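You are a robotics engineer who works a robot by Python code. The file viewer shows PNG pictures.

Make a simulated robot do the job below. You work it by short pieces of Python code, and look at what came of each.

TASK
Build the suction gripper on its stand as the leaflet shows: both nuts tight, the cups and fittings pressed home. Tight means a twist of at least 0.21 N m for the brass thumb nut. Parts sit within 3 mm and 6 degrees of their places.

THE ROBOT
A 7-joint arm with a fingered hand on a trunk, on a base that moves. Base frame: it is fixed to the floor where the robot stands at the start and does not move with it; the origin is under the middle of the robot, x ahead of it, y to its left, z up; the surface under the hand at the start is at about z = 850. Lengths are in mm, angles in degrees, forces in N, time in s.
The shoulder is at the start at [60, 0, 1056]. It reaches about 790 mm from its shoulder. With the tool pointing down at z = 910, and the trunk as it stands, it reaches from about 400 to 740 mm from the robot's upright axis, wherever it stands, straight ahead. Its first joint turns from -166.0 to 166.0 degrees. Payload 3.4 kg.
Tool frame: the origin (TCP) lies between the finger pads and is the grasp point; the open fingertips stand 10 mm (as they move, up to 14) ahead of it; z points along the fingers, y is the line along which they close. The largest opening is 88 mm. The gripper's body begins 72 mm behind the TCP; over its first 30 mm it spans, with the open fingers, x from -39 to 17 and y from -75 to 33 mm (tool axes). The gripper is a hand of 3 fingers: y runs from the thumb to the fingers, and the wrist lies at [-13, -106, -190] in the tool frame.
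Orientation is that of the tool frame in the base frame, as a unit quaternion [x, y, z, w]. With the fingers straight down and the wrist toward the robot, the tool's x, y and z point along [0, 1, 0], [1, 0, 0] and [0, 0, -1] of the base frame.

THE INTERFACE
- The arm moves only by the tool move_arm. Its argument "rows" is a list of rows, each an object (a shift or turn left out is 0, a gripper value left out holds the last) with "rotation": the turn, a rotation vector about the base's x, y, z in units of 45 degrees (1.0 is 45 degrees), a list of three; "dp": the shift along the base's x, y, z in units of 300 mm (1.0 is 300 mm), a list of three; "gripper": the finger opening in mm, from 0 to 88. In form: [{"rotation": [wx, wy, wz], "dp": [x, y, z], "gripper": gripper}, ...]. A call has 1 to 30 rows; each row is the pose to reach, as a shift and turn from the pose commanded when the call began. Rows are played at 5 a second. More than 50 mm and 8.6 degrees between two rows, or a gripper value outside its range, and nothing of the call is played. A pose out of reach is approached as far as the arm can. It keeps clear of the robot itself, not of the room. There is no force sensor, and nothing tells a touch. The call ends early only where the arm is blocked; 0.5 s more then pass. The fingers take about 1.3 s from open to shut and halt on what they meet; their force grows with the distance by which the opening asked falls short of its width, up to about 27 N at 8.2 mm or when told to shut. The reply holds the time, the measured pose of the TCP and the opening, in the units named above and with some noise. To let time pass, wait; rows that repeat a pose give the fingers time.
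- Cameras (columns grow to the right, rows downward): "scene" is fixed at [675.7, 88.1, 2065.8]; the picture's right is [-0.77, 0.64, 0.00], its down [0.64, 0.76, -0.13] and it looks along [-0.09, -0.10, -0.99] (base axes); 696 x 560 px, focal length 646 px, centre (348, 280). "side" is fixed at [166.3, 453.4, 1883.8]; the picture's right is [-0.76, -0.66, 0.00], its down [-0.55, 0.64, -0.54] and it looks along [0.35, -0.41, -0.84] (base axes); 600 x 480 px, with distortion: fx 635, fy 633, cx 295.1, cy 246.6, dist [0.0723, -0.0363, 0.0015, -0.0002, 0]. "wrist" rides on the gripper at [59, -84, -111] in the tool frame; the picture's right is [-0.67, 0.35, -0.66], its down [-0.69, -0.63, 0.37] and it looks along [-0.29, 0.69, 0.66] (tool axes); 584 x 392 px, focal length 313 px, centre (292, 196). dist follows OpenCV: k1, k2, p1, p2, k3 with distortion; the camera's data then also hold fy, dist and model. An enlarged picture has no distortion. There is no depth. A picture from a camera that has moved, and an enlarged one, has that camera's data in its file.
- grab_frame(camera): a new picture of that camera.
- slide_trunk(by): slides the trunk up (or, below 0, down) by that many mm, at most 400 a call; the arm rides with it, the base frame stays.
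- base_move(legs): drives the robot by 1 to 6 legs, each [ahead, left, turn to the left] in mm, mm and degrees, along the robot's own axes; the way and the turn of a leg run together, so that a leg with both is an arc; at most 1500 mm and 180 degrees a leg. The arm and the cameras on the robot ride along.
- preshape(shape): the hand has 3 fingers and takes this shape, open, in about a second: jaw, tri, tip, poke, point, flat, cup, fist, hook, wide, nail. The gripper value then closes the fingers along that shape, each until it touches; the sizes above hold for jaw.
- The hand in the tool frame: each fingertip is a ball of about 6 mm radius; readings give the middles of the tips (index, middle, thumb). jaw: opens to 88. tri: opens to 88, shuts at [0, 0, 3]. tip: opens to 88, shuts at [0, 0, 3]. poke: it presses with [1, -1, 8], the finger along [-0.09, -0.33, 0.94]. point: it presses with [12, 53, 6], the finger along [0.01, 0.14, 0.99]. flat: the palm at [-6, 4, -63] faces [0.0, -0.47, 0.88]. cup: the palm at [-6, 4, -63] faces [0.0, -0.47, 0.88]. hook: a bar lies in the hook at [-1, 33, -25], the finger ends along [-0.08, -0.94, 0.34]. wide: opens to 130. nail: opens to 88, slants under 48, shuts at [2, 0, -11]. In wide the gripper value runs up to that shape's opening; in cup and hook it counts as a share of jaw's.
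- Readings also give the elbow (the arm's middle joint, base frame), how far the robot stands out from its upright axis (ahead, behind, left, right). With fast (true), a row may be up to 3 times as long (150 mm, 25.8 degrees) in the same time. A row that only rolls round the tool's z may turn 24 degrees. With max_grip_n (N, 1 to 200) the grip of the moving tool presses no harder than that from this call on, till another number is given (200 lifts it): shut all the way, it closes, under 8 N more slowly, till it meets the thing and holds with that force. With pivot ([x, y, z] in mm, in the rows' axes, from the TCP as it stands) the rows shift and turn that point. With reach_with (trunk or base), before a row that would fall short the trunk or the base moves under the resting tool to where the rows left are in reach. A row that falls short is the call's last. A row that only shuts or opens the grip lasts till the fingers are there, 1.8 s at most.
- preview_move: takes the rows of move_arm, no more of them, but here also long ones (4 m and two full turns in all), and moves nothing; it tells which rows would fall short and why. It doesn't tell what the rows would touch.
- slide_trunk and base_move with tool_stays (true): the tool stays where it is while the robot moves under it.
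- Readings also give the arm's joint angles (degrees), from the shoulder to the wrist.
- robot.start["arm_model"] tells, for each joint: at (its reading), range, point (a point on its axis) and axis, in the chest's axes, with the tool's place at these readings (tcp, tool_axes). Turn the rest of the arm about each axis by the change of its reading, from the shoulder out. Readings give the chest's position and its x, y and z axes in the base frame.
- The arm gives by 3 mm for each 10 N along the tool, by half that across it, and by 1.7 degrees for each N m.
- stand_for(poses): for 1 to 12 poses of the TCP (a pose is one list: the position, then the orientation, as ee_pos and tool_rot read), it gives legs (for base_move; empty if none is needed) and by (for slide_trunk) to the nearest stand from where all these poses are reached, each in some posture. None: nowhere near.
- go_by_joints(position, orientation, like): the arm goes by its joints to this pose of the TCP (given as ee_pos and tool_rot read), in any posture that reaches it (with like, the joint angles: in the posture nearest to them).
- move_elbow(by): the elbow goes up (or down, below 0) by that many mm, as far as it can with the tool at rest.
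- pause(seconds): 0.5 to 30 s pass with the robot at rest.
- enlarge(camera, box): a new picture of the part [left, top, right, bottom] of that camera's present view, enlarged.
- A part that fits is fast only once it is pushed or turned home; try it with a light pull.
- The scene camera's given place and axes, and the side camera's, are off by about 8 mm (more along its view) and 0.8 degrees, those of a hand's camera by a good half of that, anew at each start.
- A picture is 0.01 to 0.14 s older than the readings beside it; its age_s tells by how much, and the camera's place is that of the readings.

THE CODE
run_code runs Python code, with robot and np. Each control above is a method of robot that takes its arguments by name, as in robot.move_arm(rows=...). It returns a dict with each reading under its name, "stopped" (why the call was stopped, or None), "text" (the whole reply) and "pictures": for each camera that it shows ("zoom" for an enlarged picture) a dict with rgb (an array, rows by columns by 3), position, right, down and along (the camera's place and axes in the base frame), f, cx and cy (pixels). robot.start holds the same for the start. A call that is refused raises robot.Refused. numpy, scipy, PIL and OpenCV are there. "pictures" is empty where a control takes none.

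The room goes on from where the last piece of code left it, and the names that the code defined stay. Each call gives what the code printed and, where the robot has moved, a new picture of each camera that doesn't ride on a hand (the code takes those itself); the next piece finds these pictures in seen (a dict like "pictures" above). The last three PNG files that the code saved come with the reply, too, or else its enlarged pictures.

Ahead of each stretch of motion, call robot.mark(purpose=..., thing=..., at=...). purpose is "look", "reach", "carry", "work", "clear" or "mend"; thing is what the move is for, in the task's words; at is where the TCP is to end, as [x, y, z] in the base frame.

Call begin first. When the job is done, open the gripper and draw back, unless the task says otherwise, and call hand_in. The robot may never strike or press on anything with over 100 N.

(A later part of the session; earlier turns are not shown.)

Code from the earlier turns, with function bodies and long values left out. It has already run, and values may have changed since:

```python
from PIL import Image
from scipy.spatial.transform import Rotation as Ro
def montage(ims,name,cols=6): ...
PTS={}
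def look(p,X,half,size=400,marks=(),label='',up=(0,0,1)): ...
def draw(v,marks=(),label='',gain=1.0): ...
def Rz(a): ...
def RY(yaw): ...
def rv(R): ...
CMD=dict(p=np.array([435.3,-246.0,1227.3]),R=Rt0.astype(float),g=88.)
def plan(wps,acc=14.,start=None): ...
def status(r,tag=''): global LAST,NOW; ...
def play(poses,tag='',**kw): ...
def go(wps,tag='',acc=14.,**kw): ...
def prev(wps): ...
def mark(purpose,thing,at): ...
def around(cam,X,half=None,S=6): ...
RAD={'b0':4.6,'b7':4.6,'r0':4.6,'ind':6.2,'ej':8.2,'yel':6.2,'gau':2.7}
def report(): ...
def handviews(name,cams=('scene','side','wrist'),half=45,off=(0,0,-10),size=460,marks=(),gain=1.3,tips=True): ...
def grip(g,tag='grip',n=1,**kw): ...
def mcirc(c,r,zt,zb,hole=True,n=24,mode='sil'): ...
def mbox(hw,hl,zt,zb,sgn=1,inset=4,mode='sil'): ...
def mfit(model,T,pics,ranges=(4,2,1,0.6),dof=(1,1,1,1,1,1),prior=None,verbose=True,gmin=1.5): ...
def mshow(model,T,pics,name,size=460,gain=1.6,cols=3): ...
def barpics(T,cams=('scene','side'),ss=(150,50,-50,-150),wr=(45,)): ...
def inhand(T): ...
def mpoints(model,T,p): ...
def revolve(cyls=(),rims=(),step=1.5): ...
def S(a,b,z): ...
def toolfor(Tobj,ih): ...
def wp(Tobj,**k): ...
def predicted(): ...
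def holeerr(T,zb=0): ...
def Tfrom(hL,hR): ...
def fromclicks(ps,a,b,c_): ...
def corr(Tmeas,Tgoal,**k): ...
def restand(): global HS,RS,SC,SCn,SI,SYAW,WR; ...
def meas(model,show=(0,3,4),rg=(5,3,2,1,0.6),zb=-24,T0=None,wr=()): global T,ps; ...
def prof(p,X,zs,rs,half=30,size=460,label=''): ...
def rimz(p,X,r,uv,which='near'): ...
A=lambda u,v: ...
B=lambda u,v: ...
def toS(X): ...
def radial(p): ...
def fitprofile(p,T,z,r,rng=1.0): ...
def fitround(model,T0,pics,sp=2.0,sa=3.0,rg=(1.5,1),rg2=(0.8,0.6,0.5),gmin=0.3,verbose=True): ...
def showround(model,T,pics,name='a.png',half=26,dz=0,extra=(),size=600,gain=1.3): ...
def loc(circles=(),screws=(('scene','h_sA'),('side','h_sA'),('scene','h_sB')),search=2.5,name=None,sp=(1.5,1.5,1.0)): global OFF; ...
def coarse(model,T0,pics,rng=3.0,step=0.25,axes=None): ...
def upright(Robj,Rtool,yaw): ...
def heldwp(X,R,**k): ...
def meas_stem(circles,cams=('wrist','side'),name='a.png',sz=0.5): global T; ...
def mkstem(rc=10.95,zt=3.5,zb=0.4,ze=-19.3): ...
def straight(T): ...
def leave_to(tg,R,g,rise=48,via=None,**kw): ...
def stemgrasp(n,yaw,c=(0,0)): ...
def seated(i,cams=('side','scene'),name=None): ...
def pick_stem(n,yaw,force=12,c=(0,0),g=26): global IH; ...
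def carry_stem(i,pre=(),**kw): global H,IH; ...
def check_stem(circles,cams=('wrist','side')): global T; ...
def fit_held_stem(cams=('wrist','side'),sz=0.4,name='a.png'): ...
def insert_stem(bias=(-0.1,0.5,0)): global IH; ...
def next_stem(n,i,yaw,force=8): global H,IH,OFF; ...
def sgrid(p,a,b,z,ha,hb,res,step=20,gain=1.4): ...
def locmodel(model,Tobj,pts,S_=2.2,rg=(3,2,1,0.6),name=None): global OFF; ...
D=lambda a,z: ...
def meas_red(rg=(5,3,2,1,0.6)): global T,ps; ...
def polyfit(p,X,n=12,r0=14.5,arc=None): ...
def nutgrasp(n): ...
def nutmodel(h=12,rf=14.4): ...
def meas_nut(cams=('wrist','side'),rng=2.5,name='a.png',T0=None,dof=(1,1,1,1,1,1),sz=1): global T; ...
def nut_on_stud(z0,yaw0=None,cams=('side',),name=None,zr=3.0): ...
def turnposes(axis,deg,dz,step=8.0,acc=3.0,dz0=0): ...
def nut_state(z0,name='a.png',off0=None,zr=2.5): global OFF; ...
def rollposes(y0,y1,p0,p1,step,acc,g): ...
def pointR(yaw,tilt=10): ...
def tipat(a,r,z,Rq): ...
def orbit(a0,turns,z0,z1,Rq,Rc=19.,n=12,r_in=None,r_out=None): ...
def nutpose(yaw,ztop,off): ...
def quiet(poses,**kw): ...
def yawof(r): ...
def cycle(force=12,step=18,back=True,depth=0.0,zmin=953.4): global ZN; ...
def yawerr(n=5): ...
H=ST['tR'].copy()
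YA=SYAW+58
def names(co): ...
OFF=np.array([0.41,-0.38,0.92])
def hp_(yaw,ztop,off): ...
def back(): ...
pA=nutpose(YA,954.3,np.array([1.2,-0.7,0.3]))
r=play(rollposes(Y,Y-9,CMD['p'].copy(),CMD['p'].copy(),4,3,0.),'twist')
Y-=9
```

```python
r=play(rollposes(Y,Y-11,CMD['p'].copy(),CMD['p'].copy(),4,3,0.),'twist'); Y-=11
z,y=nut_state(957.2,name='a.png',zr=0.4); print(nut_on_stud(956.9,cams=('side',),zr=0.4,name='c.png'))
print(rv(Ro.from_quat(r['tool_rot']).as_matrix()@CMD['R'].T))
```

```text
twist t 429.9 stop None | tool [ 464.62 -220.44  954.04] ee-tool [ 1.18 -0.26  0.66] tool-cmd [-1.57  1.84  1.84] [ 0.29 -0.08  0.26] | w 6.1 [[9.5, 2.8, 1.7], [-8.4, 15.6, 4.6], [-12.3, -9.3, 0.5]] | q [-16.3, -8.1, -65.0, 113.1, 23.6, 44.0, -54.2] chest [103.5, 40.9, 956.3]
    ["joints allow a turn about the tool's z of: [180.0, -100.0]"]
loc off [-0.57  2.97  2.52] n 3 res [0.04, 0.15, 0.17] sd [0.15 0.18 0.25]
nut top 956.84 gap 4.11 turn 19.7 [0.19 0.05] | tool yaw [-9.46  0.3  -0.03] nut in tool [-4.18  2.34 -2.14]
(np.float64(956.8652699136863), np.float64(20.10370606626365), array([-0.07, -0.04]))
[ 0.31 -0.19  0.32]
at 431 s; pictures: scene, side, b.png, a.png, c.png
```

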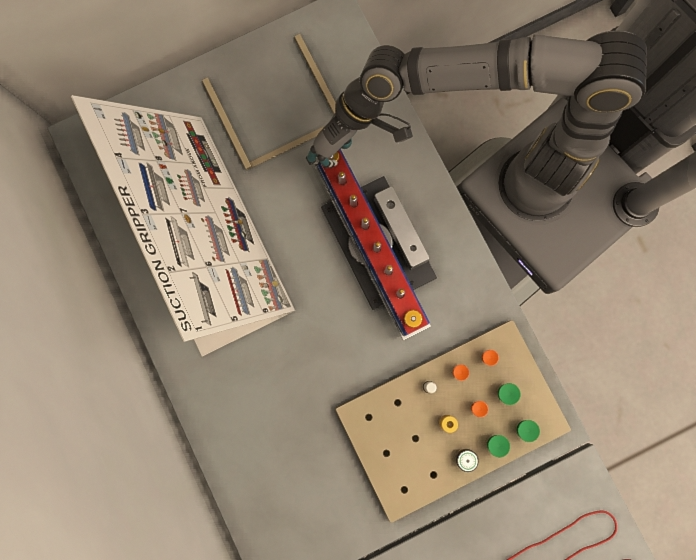

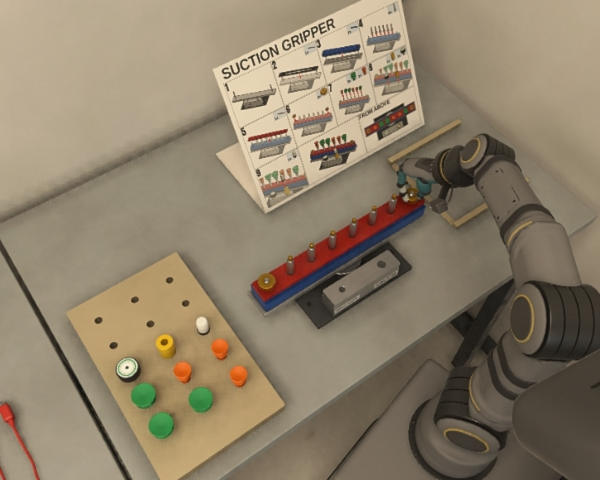

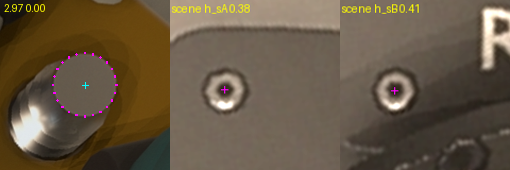

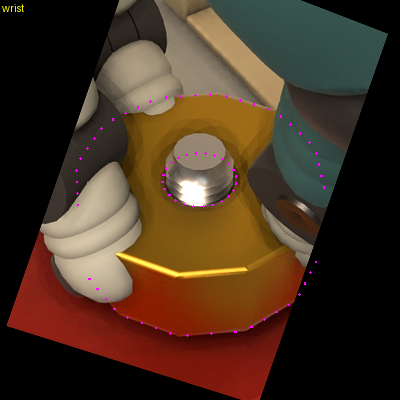

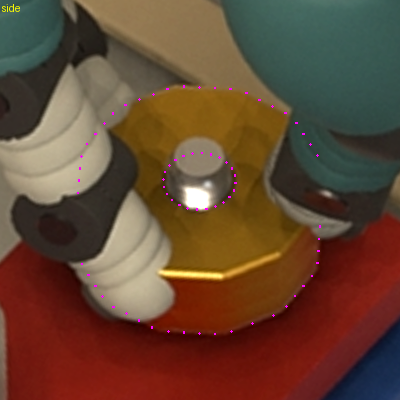

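```python
r=grip(38,'open'); z,y=nut_state(957.2,name='a.png',zr=0.5); print(nut_on_stud(956.9,cams=('side',),zr=0.4))
Y2=(y-15)%30+1.2
p2=np.array([H[0],H[1],957.3-2.6])-RY(Y2)@np.array([-0.9,-0.6,0])-OFF
print(Y,Y2,p2-CMD['p'])
```

```text
open t 436.2 stop None | tool [ 466.73 -222.92  953.75] ee-tool [ 0.27 -1.78 -1.25] tool-cmd [ 0.54 -0.63  1.55] [ 0.21 -0.09 -0.06] | w 39.0 [[8.2, 24.6, 3.3], [-7.4, 25.7, 2.7], [0.0, -25.7, 2.4]] | q [-16.4, -7.7, -65.4, 113.1, 24.0, 43.6, -54.4] chest [105.8, 39.4, 955.4]
    ["joints allow a turn about the tool's z of: [180.0, -100.0]"]
loc off [ 0.46 -0.4   0.33] n 3 res [0.05, 0.24, 0.24] sd [0.16 0.18 0.26]
nut top 957.29 gap 4.56 turn 19.5 [0.07 0.08] | tool yaw [-9.79  0.22 -0.06] nut in tool [-1.01  0.78 -4.76]
(np.float64(956.9159139873926), np.float64(19.577903014889557), array([-0.02, -0.  ]))
-9.724698437014382 5.698908126193889 [ 1.09 -0.19  2.17]
at 436 s; pictures: scene, side, b.png, a.png
```

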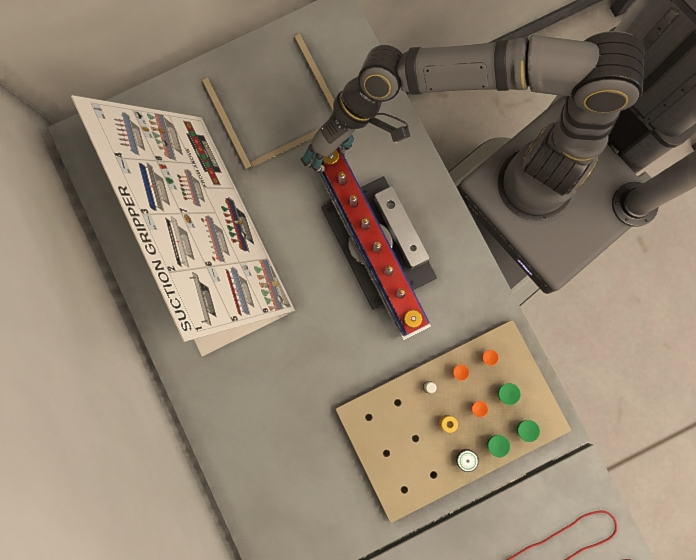

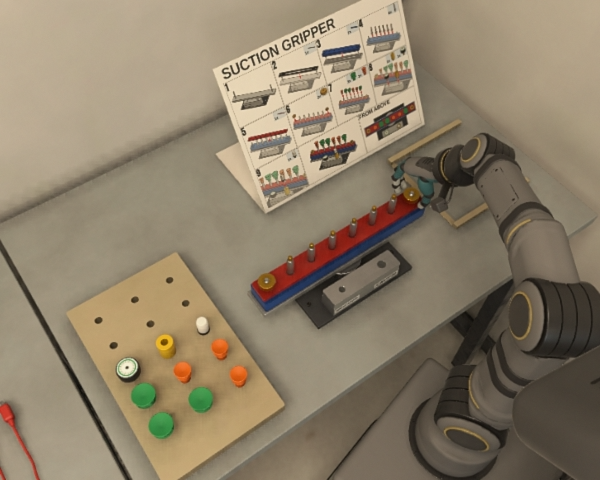

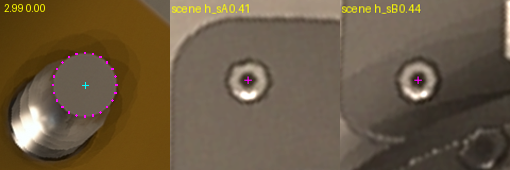

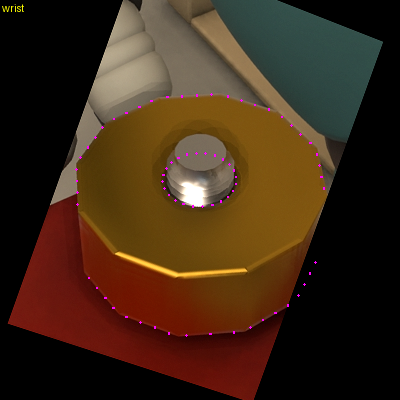

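```python
r=play(rollposes(Y,Y2,CMD['p'].copy(),p2,8,4,38.),'back'); Y=Y2
r=grip(0,'close',max_grip_n=22)
for st in (24,11):
    if r['width']<15: break
    r=play(rollposes(Y,Y-st,CMD['p'].copy(),CMD['p'].copy(),5,3,0.),'twist'); Y-=st
    print(rv(Ro.from_quat(r['tool_rot']).as_matrix()@CMD['R'].T))
    z,y=nut_state(957.2,name='a.png',zr=0.4)
    if rv(NOW['R']@CMD['R'].T)[2]>0.8 or OFF[2]>3 or np.linalg.norm(OFF[:2]-[0.4,-0.4])>3.5: break
```

```text
back t 437.5 stop None | tool [ 466.38 -223.66  956.44] ee-tool [ 1.62 -0.94 -1.24] tool-cmd [-0.9  -1.18  2.07] [0.22 0.11 0.05] | w 38.9 [[8.2, 24.6, 3.3], [-6.5, 25.2, 2.6], [0.0, -25.7, 2.4]] | q [-17.4, 9.2, -77.8, 106.7, 48.6, 62.9, -84.6] chest [105.9, 39.5, 955.5]
    ["joints allow a turn about the tool's z of: [0.0, -90.0]"]
close t 438.9 stop None | tool [ 468.33 -223.63  957.44] ee-tool [0.57 0.83 0.06] tool-cmd [ 1.05 -1.15  3.07] [ 0.14 -0.04 -0.22] | w 13.2 [[8.2, 9.8, 4.6], [-8.7, 14.0, 4.3], [2.4, -18.7, 2.2]] | q [-17.5, 9.2, -77.7, 106.5, 48.6, 62.9, -84.2] chest [106.2, 39.7, 955.5]
    ["joints allow a turn about the tool's z of: [0.0, -90.0]"]
at 439 s; pictures: scene, side
```

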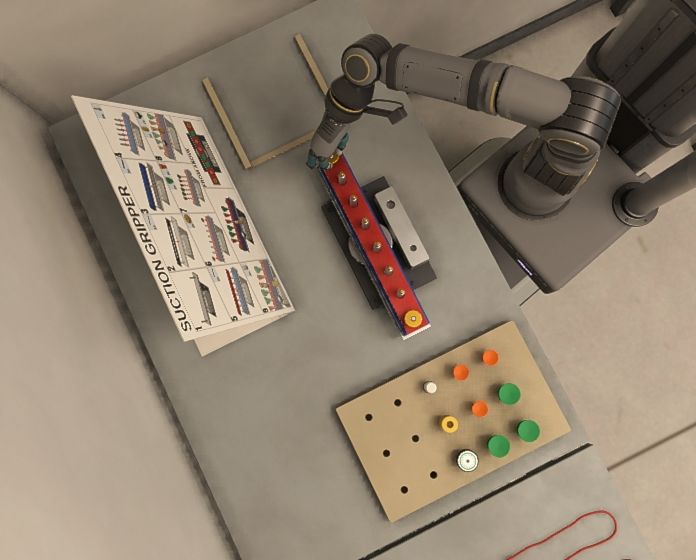

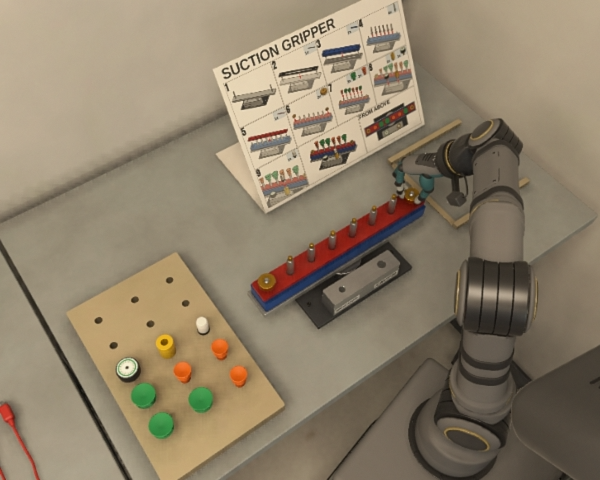

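```python
for st in (16,10,9):
    r=play(rollposes(Y,Y-st,CMD['p'].copy(),CMD['p'].copy(),5,3,0.),'twist'); Y-=st
    print(rv(Ro.from_quat(r['tool_rot']).as_matrix()@CMD['R'].T))
    z,y=nut_state(957.1,name='a.png',zr=0.4); print(nut_on_stud(956.9,cams=('side',),zr=0.4,name='c.png'))
    if rv(NOW['R']@CMD['R'].T)[2]>0.8 or OFF[2]>4 or np.linalg.norm(OFF[:2]-[0.4,-0.4])>3.8: break
```

```text
twist t 441.8 stop None | tool [ 463.84 -223.51  964.03] ee-tool [-0.54 -1.39  0.77] tool-cmd [-3.44 -1.03  9.66] [ 0.19  0.02 -0.1 ] | w 5.6 [[4.0, -4.3, -0.8], [-9.1, 2.1, -0.1], [-2.4, 0.0, -1.8]] | q [-18.2, -9.6, -66.1, 111.6, 19.9, 44.7, -50.1] chest [103.4, 41.4, 955.8]
    ["joints allow a turn about the tool's z of: [170.0, -100.0]"]
[ 0.09  0.07 -0.16]
loc off [-2.82 -0.23 10.28] n 2 res [0.02, 0.03] sd [0.37 0.49 1.44]
nut top 957.66 gap 4.93 turn 20.4 [-0.03  0.13] | tool yaw [-10.4    0.19   0.05] nut in tool [-0.62  2.94  6.99]
(np.float64(956.9779024575627), np.float64(20.505160769121133), array([-0.02,  0.01]))
at 442 s; pictures: scene, side, b.png, a.png, c.png
```

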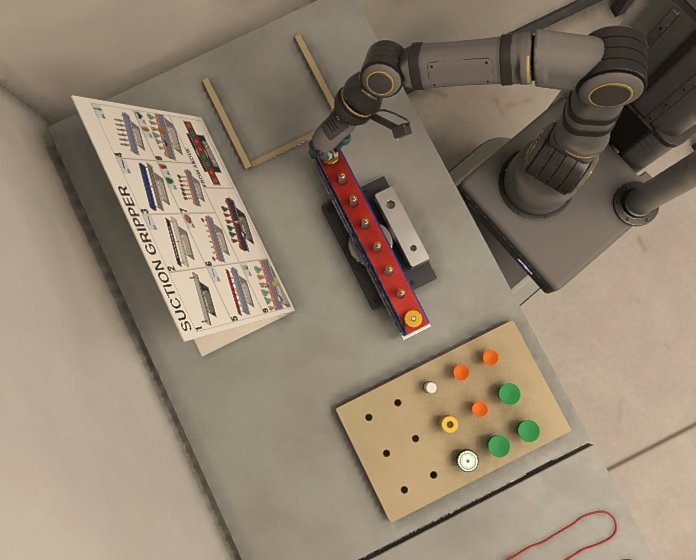

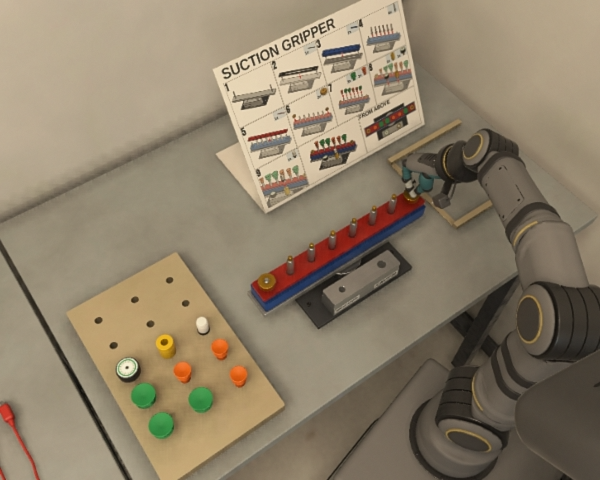

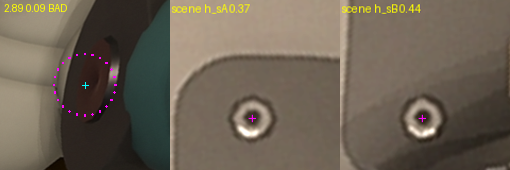

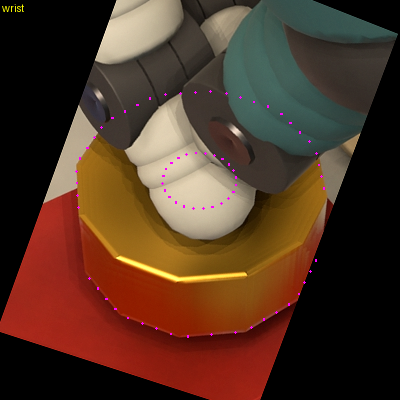

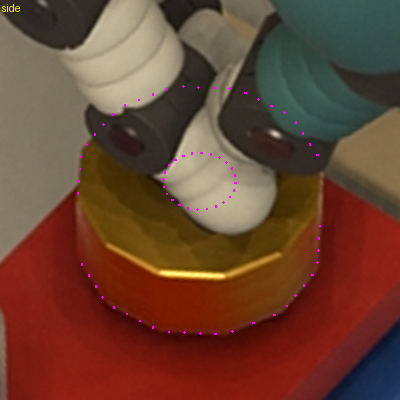

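```python
mark('mend','second brass thumb nut (grip anew, lighter)',p2+[0,0,-1])
r=go([dict(p=CMD['p']+[0,0,17],R=CMD['R'],g=0,v=9)],'lift')
p3=p2+[0,0,-1.2]
r=play([dict(p=CMD['p'].copy(),R=CMD['R'].copy(),g=38.)]+plan([dict(p=p3+[0,0,12],R=RY(Y2),g=38,v=14,r=3),dict(p=p3,R=RY(Y2),g=38,v=7)]),'regrip'); Y=Y2
mark('work','second brass thumb nut (tighten on the right stud)',p3)
r=grip(0,'close',max_grip_n=13); z,y=nut_state(957.2,name='a.png',zr=0.4)
print(rv(Ro.from_quat(r['tool_rot']).as_matrix()@CMD['R'].T))
```

```text
lift t 442.9 stop None | tool [ 467.58 -222.77  978.89] ee-tool [-0.98 -0.33  0.21] tool-cmd [ 0.3  -0.29  7.52] [ 0.25 -0.09  0.01] | w 0.0 [[7.7, 3.3, 3.4], [-7.0, 4.3, 4.0], [-1.0, -2.5, 2.3]] | q [-17.1, -10.4, -64.1, 109.5, 18.0, 46.9, -47.8] chest [105.7, 40.5, 954.5]
    ["joints allow a turn about the tool's z of: [170.0, -90.0]"]
regrip t 446.2 stop None | tool [ 468.18 -224.82  962.7 ] ee-tool [ 0.02 -0.48 -1.  ] tool-cmd [ 0.9  -2.34  9.53] [ 0.16 -0.15 -0.29] | w 37.8 [[6.9, 25.2, 3.3], [-6.5, 24.1, 3.1], [-0.2, -24.9, 1.7]] | q [-18.2, 8.5, -78.4, 105.9, 47.8, 63.2, -83.2] chest [105.8, 40.5, 954.5]
    ["joints allow a turn about the tool's z of: [0.0, -80.0]"]
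close t 447.6 stop None | tool [ 467.3  -222.26  965.62] ee-tool [ 1.8  -1.94 -0.22] tool-cmd [ 0.02  0.22 12.45] [ 0.3  -0.12 -0.43] | w 9.5 [[8.6, 7.2, 4.8], [-5.9, 15.6, 3.6], [-1.0, -13.6, 3.1]] | q [-18.3, 8.6, -78.4, 105.4, 47.7, 63.5, -82.8] chest [105.4, 40.8, 954.6]
    ["joints allow a turn about the tool's z of: [0.0, -80.0]"]
loc off [ 1.36 -0.2  12.54] n 3 res [0.03, 0.16, 0.16] sd [0.17 0.14 0.26]
nut top 956.53 gap 3.80 turn 22.6 [0.15 0.14] | tool yaw [ 5.27  0.28 -0.14] nut in tool [-1.06 -1.53  9.18]
[ 0.25 -0.07 -0.35]
at 448 s; pictures: scene, side, b.png, a.png
```

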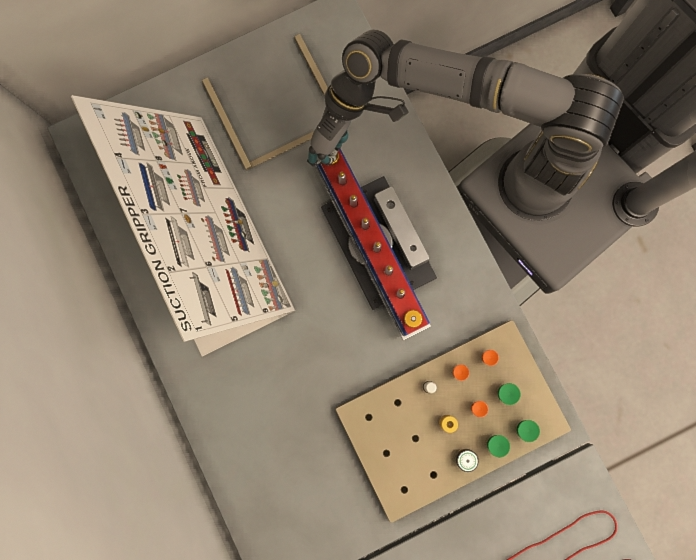

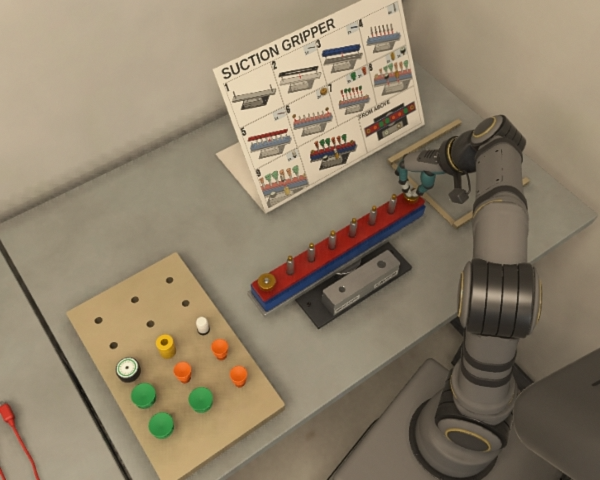

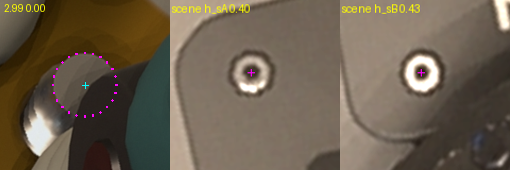

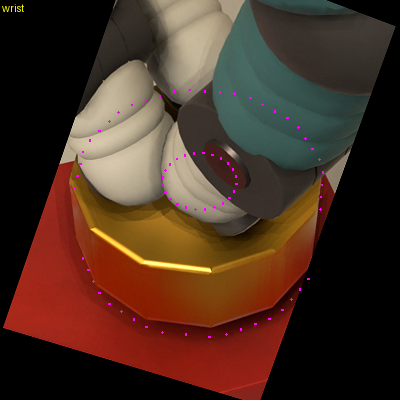

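```python
mark('mend','second brass thumb nut (grip anew, lighter)',p3)
r=grip(38,'open'); print(r['text'])
z,y=nut_state(957.2,name='a.png',zr=0.5)
handviews('c.png',half=50,off=(0,0,0),size=520)
```

```text
open t 449.3 stop None | tool [ 467.9  -224.04  960.98] ee-tool [1.9  0.44 0.72] tool-cmd [ 0.62 -1.56  7.81] [ 0.14 -0.07 -0.42] | w 38.7 [[6.8, 25.0, 3.0], [-7.4, 25.3, 2.9], [0.3, -26.0, 2.1]] | q [-18.1, 8.7, -78.2, 106.0, 47.9, 63.1, -83.2] chest [105.8, 40.5, 954.5]
    ["joints allow a turn about the tool's z of: [0.0, -80.0]"]
t: 449.3
ee_pos: [469.8, -223.6, 961.7]
tool_rot: [0.673, 0.739, 0.002, -0.001]
width: 38.7
shape: tri
fingertips: [[6.8, 25.0, 3.0], [-7.4, 25.3, 2.9], [0.3, -26.0, 2.1]]
joint angles: [-18.1, 8.7, -78.2, 106.0, 47.9, 63.1, -83.2]
elbow: [218.8, 19.0, 1212.5]
joints allow a turn about the tool's z of: [0.0, -80.0]
trunk travel left (down, up): [-429.0, 161.0]
robot x, y, heading: [102.0, 33.7, -0.2]
stands out: [419.0, 262.0, 274.0, 331.0]
chest position: [105.8, 40.5, 954.5]
chest axes: [[1.0, 0.0, 0.0005], [0.0, 1.0, -0.0002], [-0.0005, 0.0002, 1.0]]
loc off [ 1.8  -0.41  7.95] n 3 res [0.02, 0.04, 0.11] sd [0.17 0.14 0.25]
nut top 957.37 gap 4.64 turn 20.0 [0.01 0.04] | tool yaw [ 5.28  0.13 -0.08] nut in tool [-0.78 -1.93  3.74]
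at 449 s; pictures: scene, side, b.png, a.png, c.png
```

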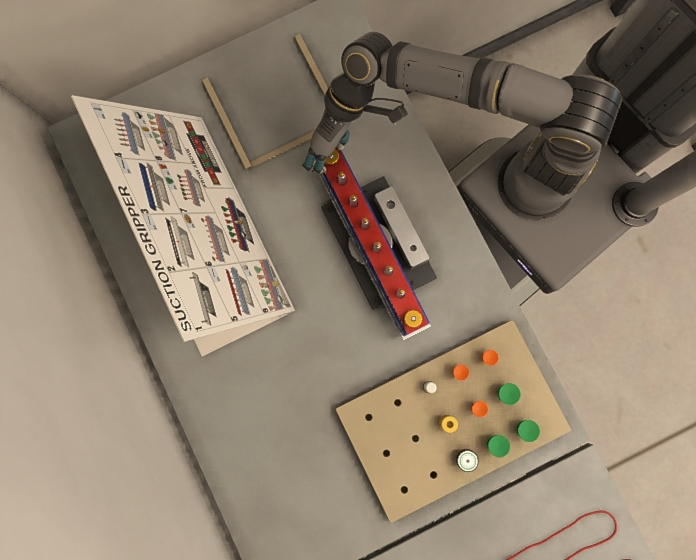

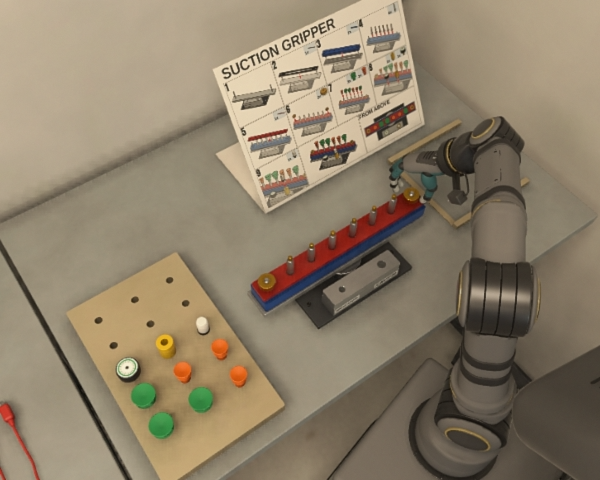

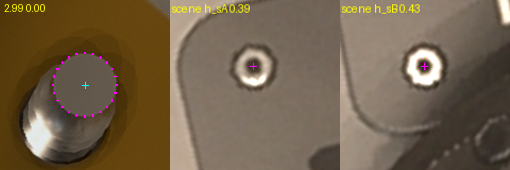

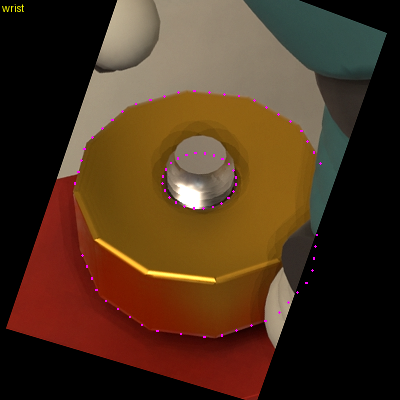

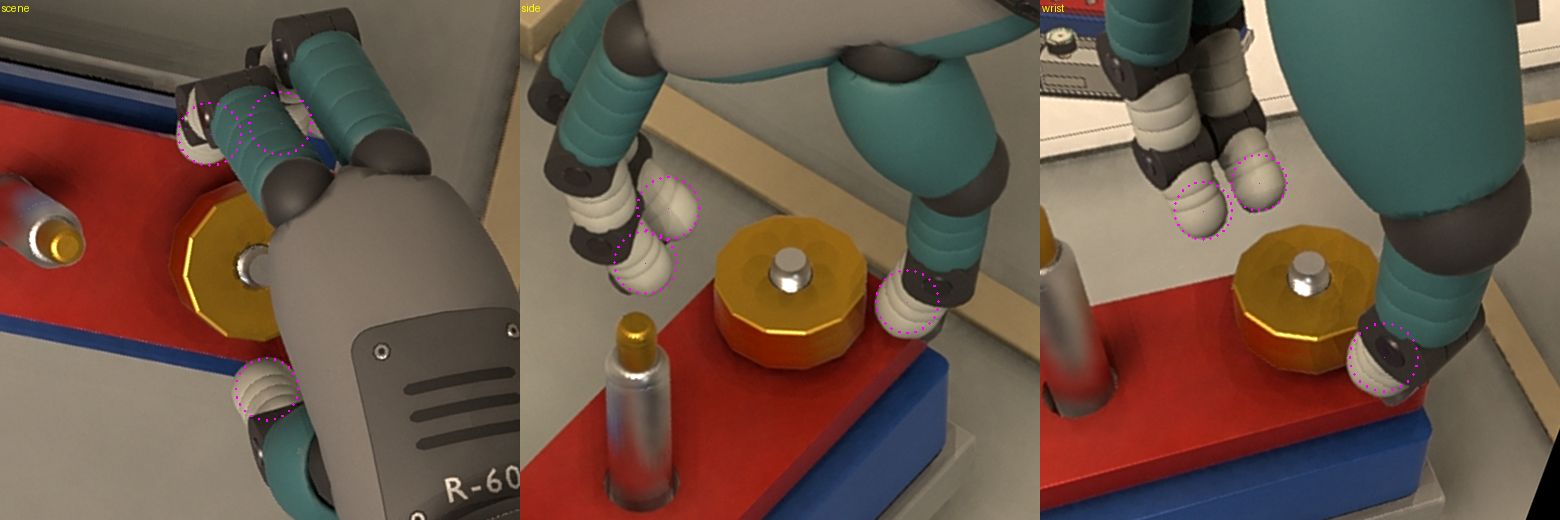

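```python
CMD['p']=CMD['p']+np.array([1.3,0,7.3]); CMD['R']=Rz(-0.42)@CMD['R']; OFF=OFF-np.array([1.3,0,7.3])
p3=np.array([H[0],H[1],957.3-3.6])-RY(Y2)@np.array([-0.9,-0.6,0])-OFF
r=go([dict(p=p3,R=RY(Y2),g=38,v=5)],'down'); print(rv(Ro.from_quat(r['tool_rot']).as_matrix()@CMD['R'].T))
z,y=nut_state(957.2,name='a.png',zr=0.4)
mark('work','second brass thumb nut (tighten on the right stud)',p3)
r=grip(0,'close',max_grip_n=13); z,y=nut_state(957.2,name='a.png',zr=0.4)
print(rv(Ro.from_quat(r['tool_rot']).as_matrix()@CMD['R'].T))
```

```text
down t 450.2 stop None | tool [ 466.82 -223.42  955.07] ee-tool [ 0.78 -1.08 -1.57] tool-cmd [-0.43 -0.96  2.02] [ 0.16 -0.2   0.21] | w 38.7 [[6.8, 25.0, 3.0], [-7.4, 25.3, 2.9], [0.3, -26.0, 2.1]] | q [-16.7, 9.3, -77.3, 106.9, 49.2, 63.0, -85.3] chest [105.7, 40.5, 954.5]
    ["joints allow a turn about the tool's z of: [190.0, -90.0]"]
[ 0.25 -0.23  0.14]
loc off [ 0.5  -0.58  0.99] n 3 res [0.01, 0.03, 0.03] sd [0.17 0.13 0.23]
nut top 957.27 gap 4.55 turn 20.1 [ 0.08 -0.01] | tool yaw [ 5.91  0.14 -0.22] nut in tool [-0.72 -0.57 -3.23]
close t 451.6 stop None | tool [ 468.31 -223.36  955.49] ee-tool [ 0.99 -0.54 -0.39] tool-cmd [ 1.07 -0.89  2.43] [ 0.13 -0.26 -0.03] | w 15.4 [[8.1, 12.1, 4.2], [-8.5, 12.7, 4.5], [3.4, -18.7, 2.8]] | q [-16.9, 9.3, -77.4, 106.7, 49.1, 62.9, -85.0] chest [105.9, 40.7, 954.6]
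    ["joints allow a turn about the tool's z of: [190.0, -90.0]"]
loc off [ 1.68 -0.55  2.29] n 3 res [0.01, 0.03, 0.03] sd [0.17 0.13 0.24]
nut top 957.20 gap 4.48 turn 20.6 [-0.02 -0.19] | tool yaw [ 5.67  0.1  -0.27] nut in tool [-0.64 -1.75 -1.87]
[ 0.25 -0.23  0.14]
at 452 s; pictures: scene, side, b.png, a.png
```

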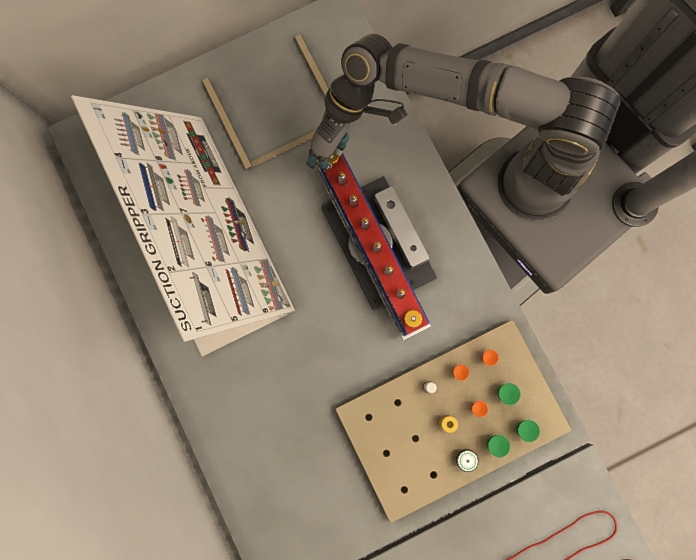

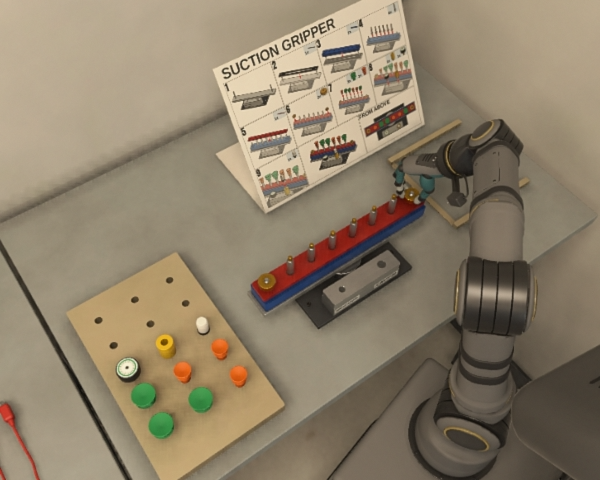

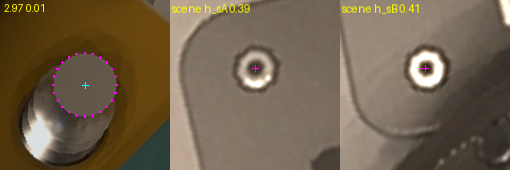

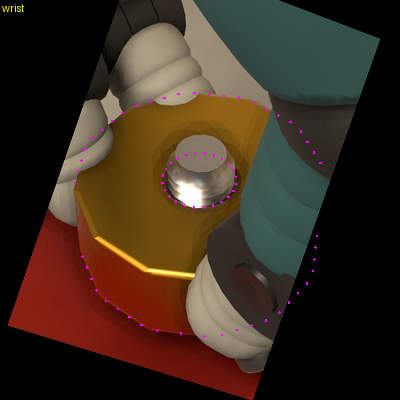

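```python
pq=p3+[0,0,-2.0]
for st in (16,10,9):
    r=play(rollposes(Y,Y-st,pq,pq,5,3,0.),'twist'); Y-=st
    print(rv(Ro.from_quat(r['tool_rot']).as_matrix()@CMD['R'].T))
    z,y=nut_state(957.1,name='a.png',zr=0.4); print(nut_on_stud(956.9,cams=('side',),zr=0.4,name='c.png'))
    if rv(NOW['R']@CMD['R'].T)[2]>0.85 or OFF[2]>5.2 or np.linalg.norm(OFF[:2]-[0.4,-0.4])>3.8: break
```

```text
twist t 457.2 stop None | tool [ 467.43 -221.5   955.08] ee-tool [ 1.17 -1.   -0.58] tool-cmd [0.18 0.97 4.02] [ 0.43 -0.41  0.27] | w 10.1 [[7.9, 9.5, 3.5], [-6.5, 14.2, 4.1], [-1.2, -15.5, 2.0]] | q [-20.6, -9.3, -68.6, 113.0, 21.8, 43.1, -52.2] chest [105.3, 40.7, 955.4]
    ["joints allow a turn about the tool's z of: [180.0, 0.0]"]
[ 0.46 -0.37  0.16]
loc off [1.11 1.71 3.73] n 3 res [0.01, 0.05, 0.05] sd [0.15 0.18 0.26]
nut top 957.03 gap 4.30 turn 21.6 [ 0.14 -0.02] | tool yaw [-10.03   0.49  -0.33] nut in tool [-3.21 -0.55 -2.28]
(np.float64(956.948116946296), np.float64(20.68777605852369), array([0.09, 0.04]))
twist t 459.4 stop None | tool [ 468.91 -220.25  955.5 ] ee-tool [-0.51 -1.55 -0.2 ] tool-cmd [1.66 2.22 4.44] [ 0.23 -0.71  0.57] | w 10.5 [[7.3, 8.6, 3.3], [-5.5, 13.9, 5.3], [-3.1, -15.1, 2.0]] | q [-11.7, -11.7, -56.8, 116.1, 11.9, 37.3, -34.9] chest [105.4, 41.1, 955.4]
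    ["joints allow a turn about the tool's z of: [170.0, -10.0]"]
[ 0.3  -0.63  0.51]
loc off [1.44 2.48 3.87] n 3 res [0.01, 0.11, 0.05] sd [0.14 0.2  0.27]
nut top 957.23 gap 4.51 turn 21.5 [ 0.08 -0.07] | tool yaw [-19.73   0.45  -0.58] nut in tool [-4.09 -0.04 -2.34]
(np.float64(957.1461514538128), np.float64(4.797300145289021), array([ 0., -0.]))
twist t 461.5 stop None | tool [ 469.37 -219.96  955.27] ee-tool [-1.27 -0.74 -0.77] tool-cmd [2.12 2.51 4.22] [ 0.24 -0.94  1.05] | w 10.0 [[7.4, 6.9, 4.2], [-5.7, 15.5, 5.4], [-6.2, -14.6, 2.2]] | q [-4.9, -12.3, -47.7, 118.2, 2.8, 34.0, -18.4] chest [105.7, 41.2, 955.3]
    ["joints allow a turn about the tool's z of: [160.0, -120.0]"]
[ 0.27 -0.91  0.99]
loc off [2.14 3.27 3.58] n 3 res [0.04, 0.19, 0.3] sd [0.12 0.23 0.29]
nut top 957.04 gap 4.31 turn 19.6 [ 0.12 -0.09] | tool yaw [-28.25   0.66  -0.71] nut in tool [-5.08  0.33 -2.46]
(np.float64(956.9782003439038), np.float64(24.768133730808092), array([ 0.01, -0.  ]))
at 462 s; pictures: scene, side, b.png, a.png, c.png
```

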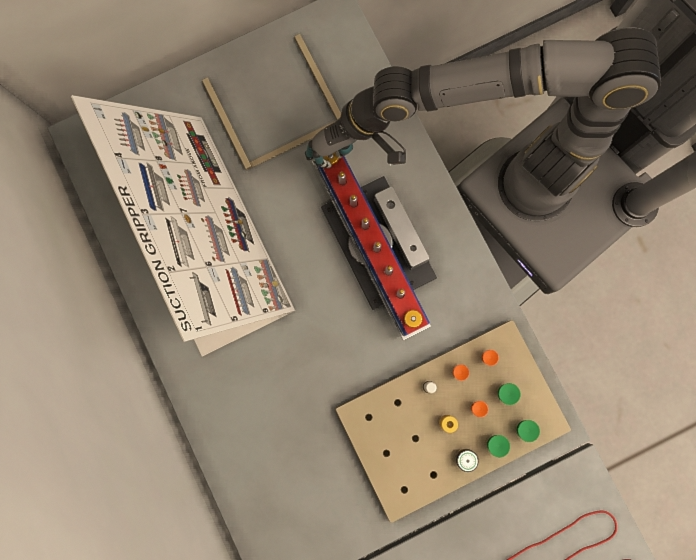

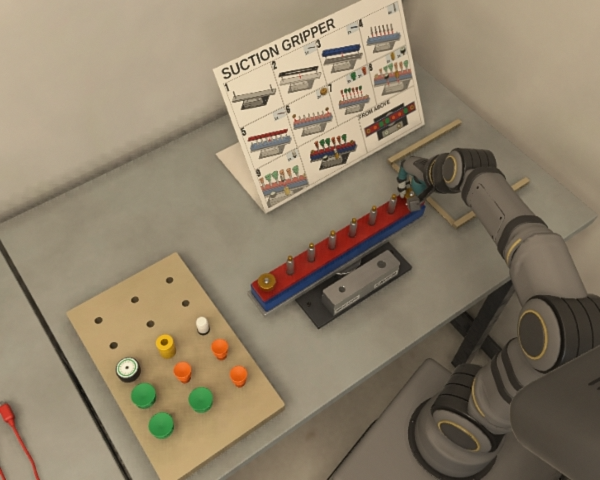

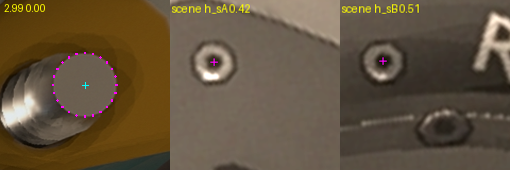

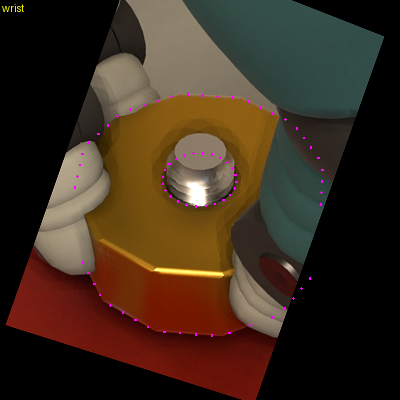

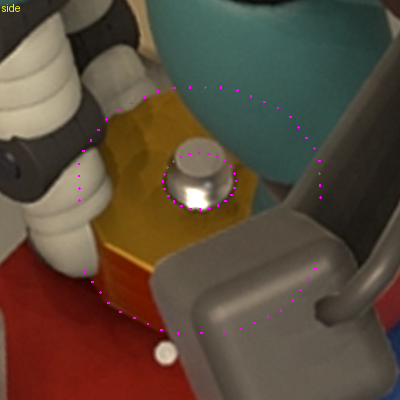

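```python
ims=[]
for n in ('O1','O2','G1','G3'):
    X=PTS[n]; pz=around('side',X+[0,0,-15]); v=look(pz,X+[0,0,-16],32,480,[],n,up=(0,0,1)); ims.append(draw(v,[('circ',X,RAD[n],(255,0,255))],n,1.3))
for n in ('O1','O2','G1','G3'):
    X=PTS[n]; pz=around('scene',X+[0,0,-15]); v=look(pz,X+[0,0,-10],32,480,[],n,up=(0,0,1)); ims.append(draw(v,[('circ',X,RAD[n],(255,0,255))],n,1.3))
montage(ims,'a.png',4)
a=robot.enlarge(camera='side',box=[335,78,395,126])['pictures']['zoom']['rgb']
b=robot.enlarge(camera='side',box=[365,55,425,103])['pictures']['zoom']['rgb']
montage([Image.fromarray(x).resize((900,720),Image.LANCZOS) for x in (a,b)],'b.png',2)
print({n:(PTS[n],RAD[n]) for n in ('O1','O2','O3','G1','G2','G3','yel','gau')})
```

```text
{'O1': (array([479.25, 226.54, 911.05]), 14.15), 'O2': (array([535.61, 212.77, 911.03]), 14.15), 'O3': (array([552.21, 280.81, 911.03]), 14.15), 'G1': (array([495.86, 294.57, 910.97]), 19.2), 'G2': (array([512.45, 362.58, 910.97]), 19.2), 'G3': (array([568.83, 348.84, 910.95]), 19.2), 'yel': (array([609.55, 266.83, 912.04]), 6.2), 'gau': (array([626.17, 334.87, 902.3 ]), 2.7)}
at 462 s; pictures: a.png, b.png
```

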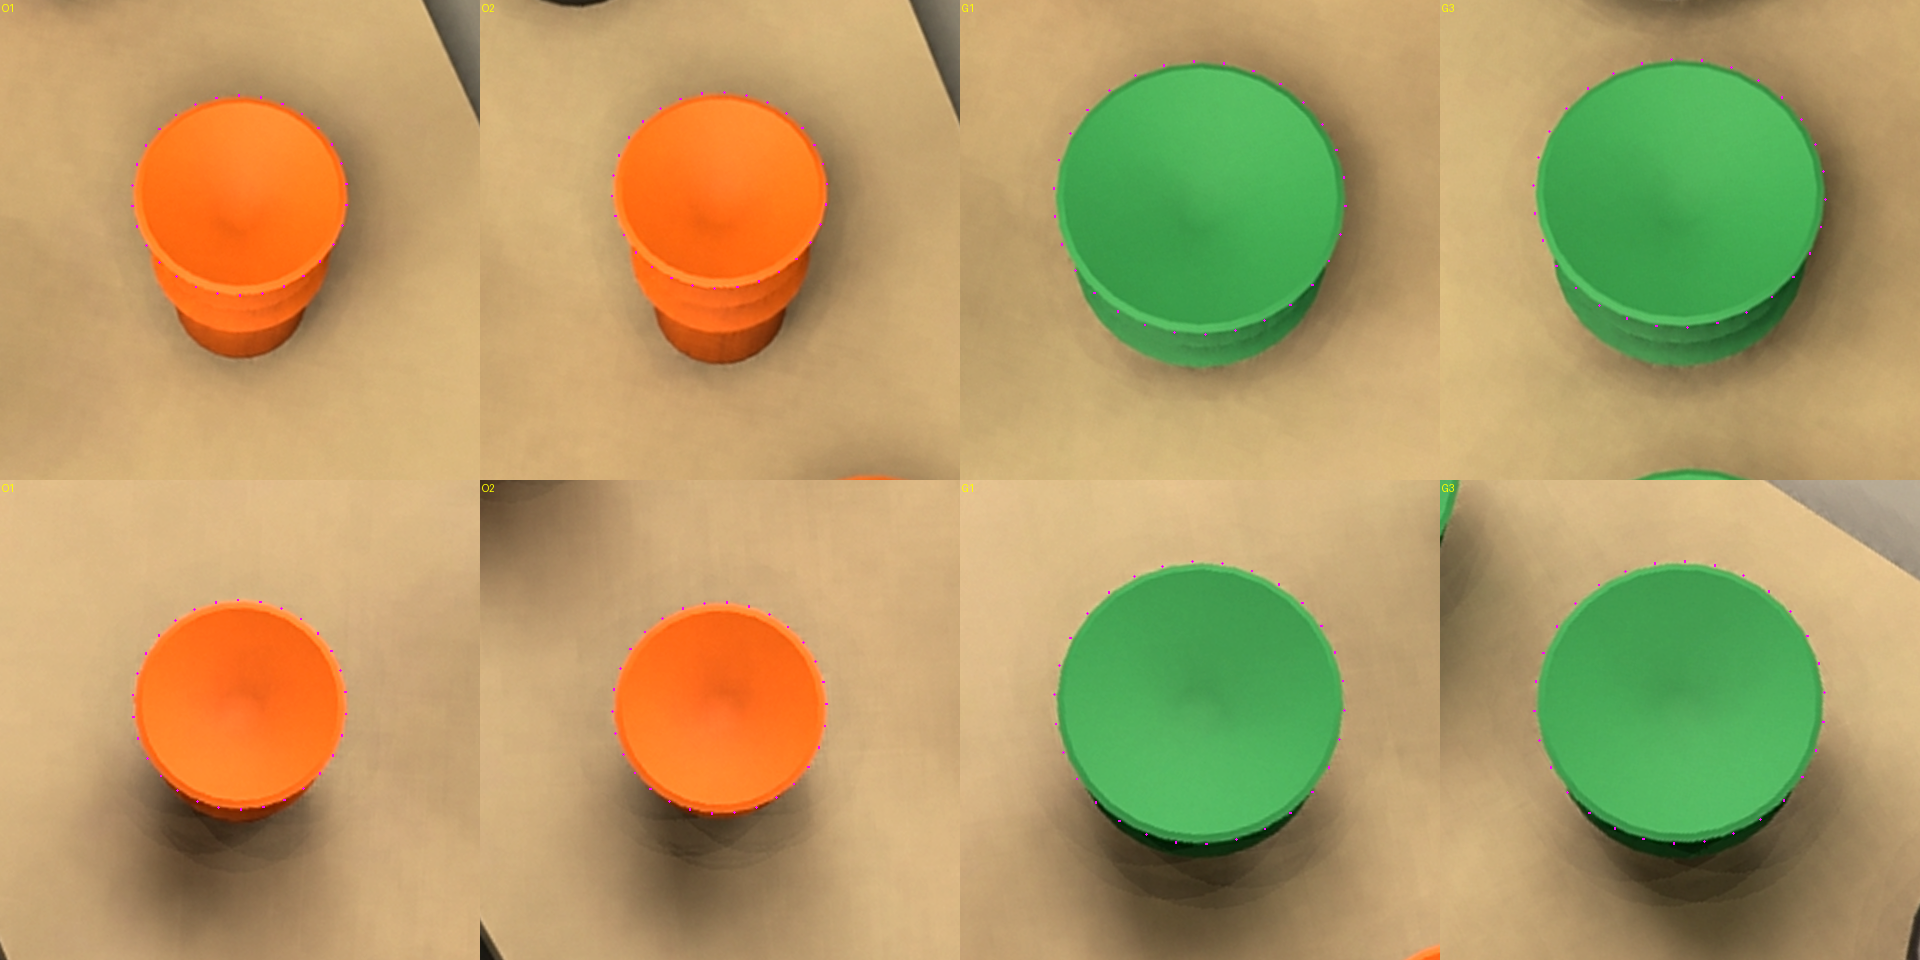

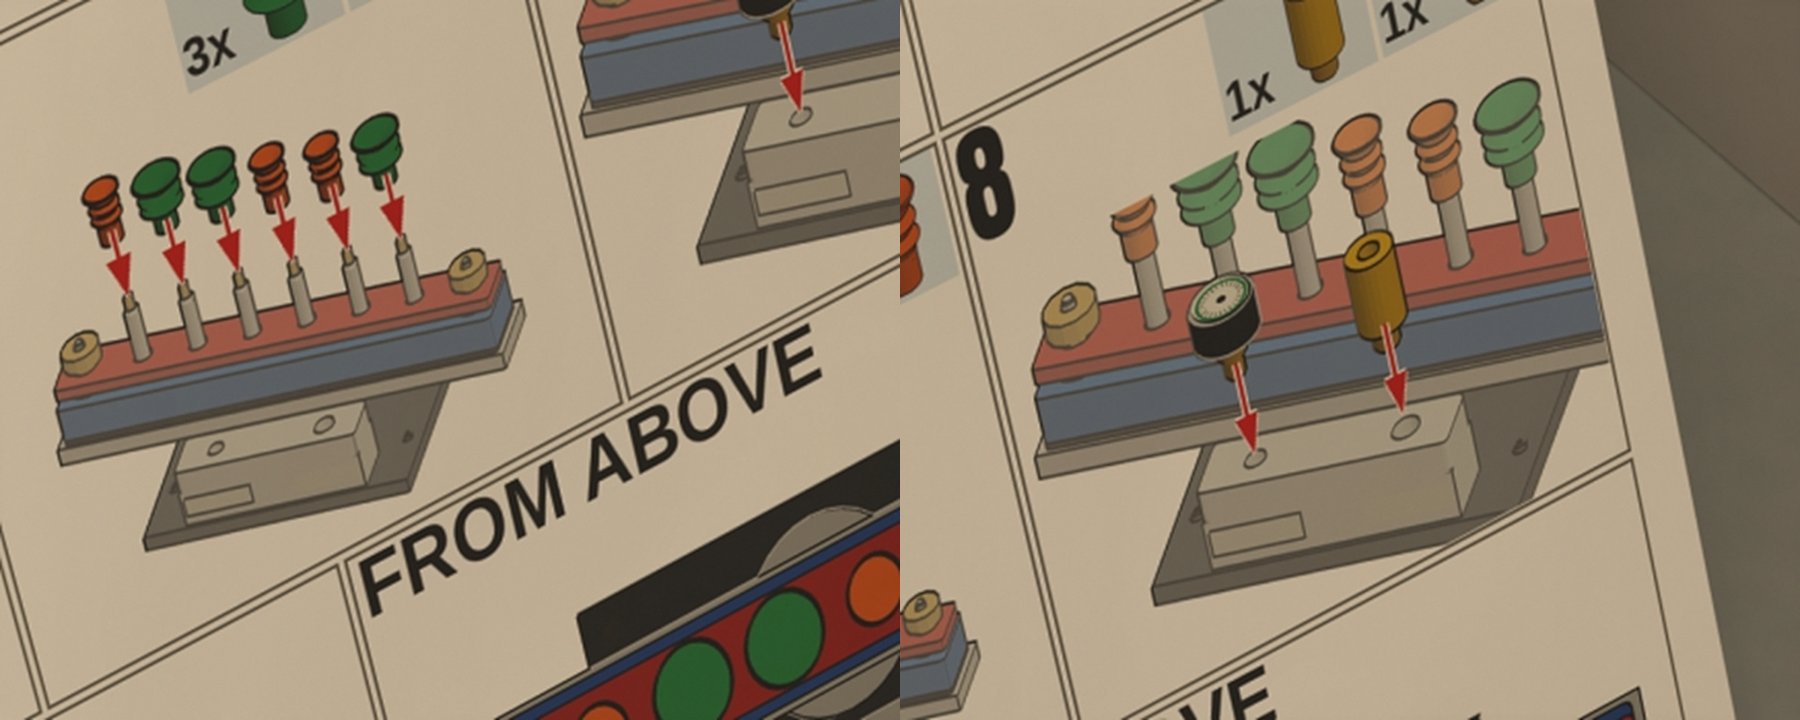

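```python
mark('clear','second brass thumb nut (right)',CMD['p']+[0,0,55])
r=grip(42,'open')
Xc=PTS['G1']; YPK=35.; OFF=np.array([0.,0.,1.0])
wps=[dict(p=CMD['p']+[0,0,64],R=CMD['R'],g=42,v=22,r=14),dict(p=np.array([480,130,1012.]),R=RY(22),g=52,v=45,r=60),dict(p=Xc+[0,0,62]-OFF,R=RY(YPK),g=52,v=40,r=25),dict(p=Xc+[0,0,12]-OFF,R=RY(YPK),g=52,v=16)]
prev(wps)
mark('reach','green cup',Xc+[0,0,-11])
r=go(wps,'to G1')
ims=loc([(PTS['G1']+[0,0,-0.3],19.05,(20,160))][:0]+['O3'],name='b.png',search=3,sp=(2,2,2))
handviews('c.png',half=55,off=(0,0,20),size=600)
```

```text
open t 463.7 stop None | tool [ 465.43 -222.42  951.5 ] ee-tool [ 1.77 -0.48 -1.  ] tool-cmd [-1.82  0.05  0.45] [ 0.23 -0.58  0.39] | w 41.3 [[7.0, 27.1, 2.7], [-7.0, 27.3, 3.1], [-1.0, -28.2, 2.9]] | q [-4.6, -12.2, -47.7, 118.7, 2.4, 33.6, -18.0] chest [104.3, 38.5, 955.5]
    ["joints allow a turn about the tool's z of: [160.0, -20.0]"]
21 rows; every row is in reach
to G1 t 468.5 stop None | tool [494.63 294.41 922.7 ] ee-tool [-0.83  0.89 -0.8 ] tool-cmd [-1.23 -0.16  0.73] [0.18 0.17 0.01] | w 51.3 [[7.8, 33.0, 2.8], [-7.3, 32.4, 2.9], [-0.2, -32.3, 3.2]] | q [-28.0, -4.2, 7.7, 120.2, 0.7, 27.0, 0.6] chest [104.4, 39.0, 955.5]
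    ["joints allow a turn about the tool's z of: [0.0, 0.0]"]
loc off [ 2.85 -1.81  0.13] n 1 res [0.08] sd [0.47 0.47 1.93]
at 469 s; pictures: scene, side, b.png, c.png
```

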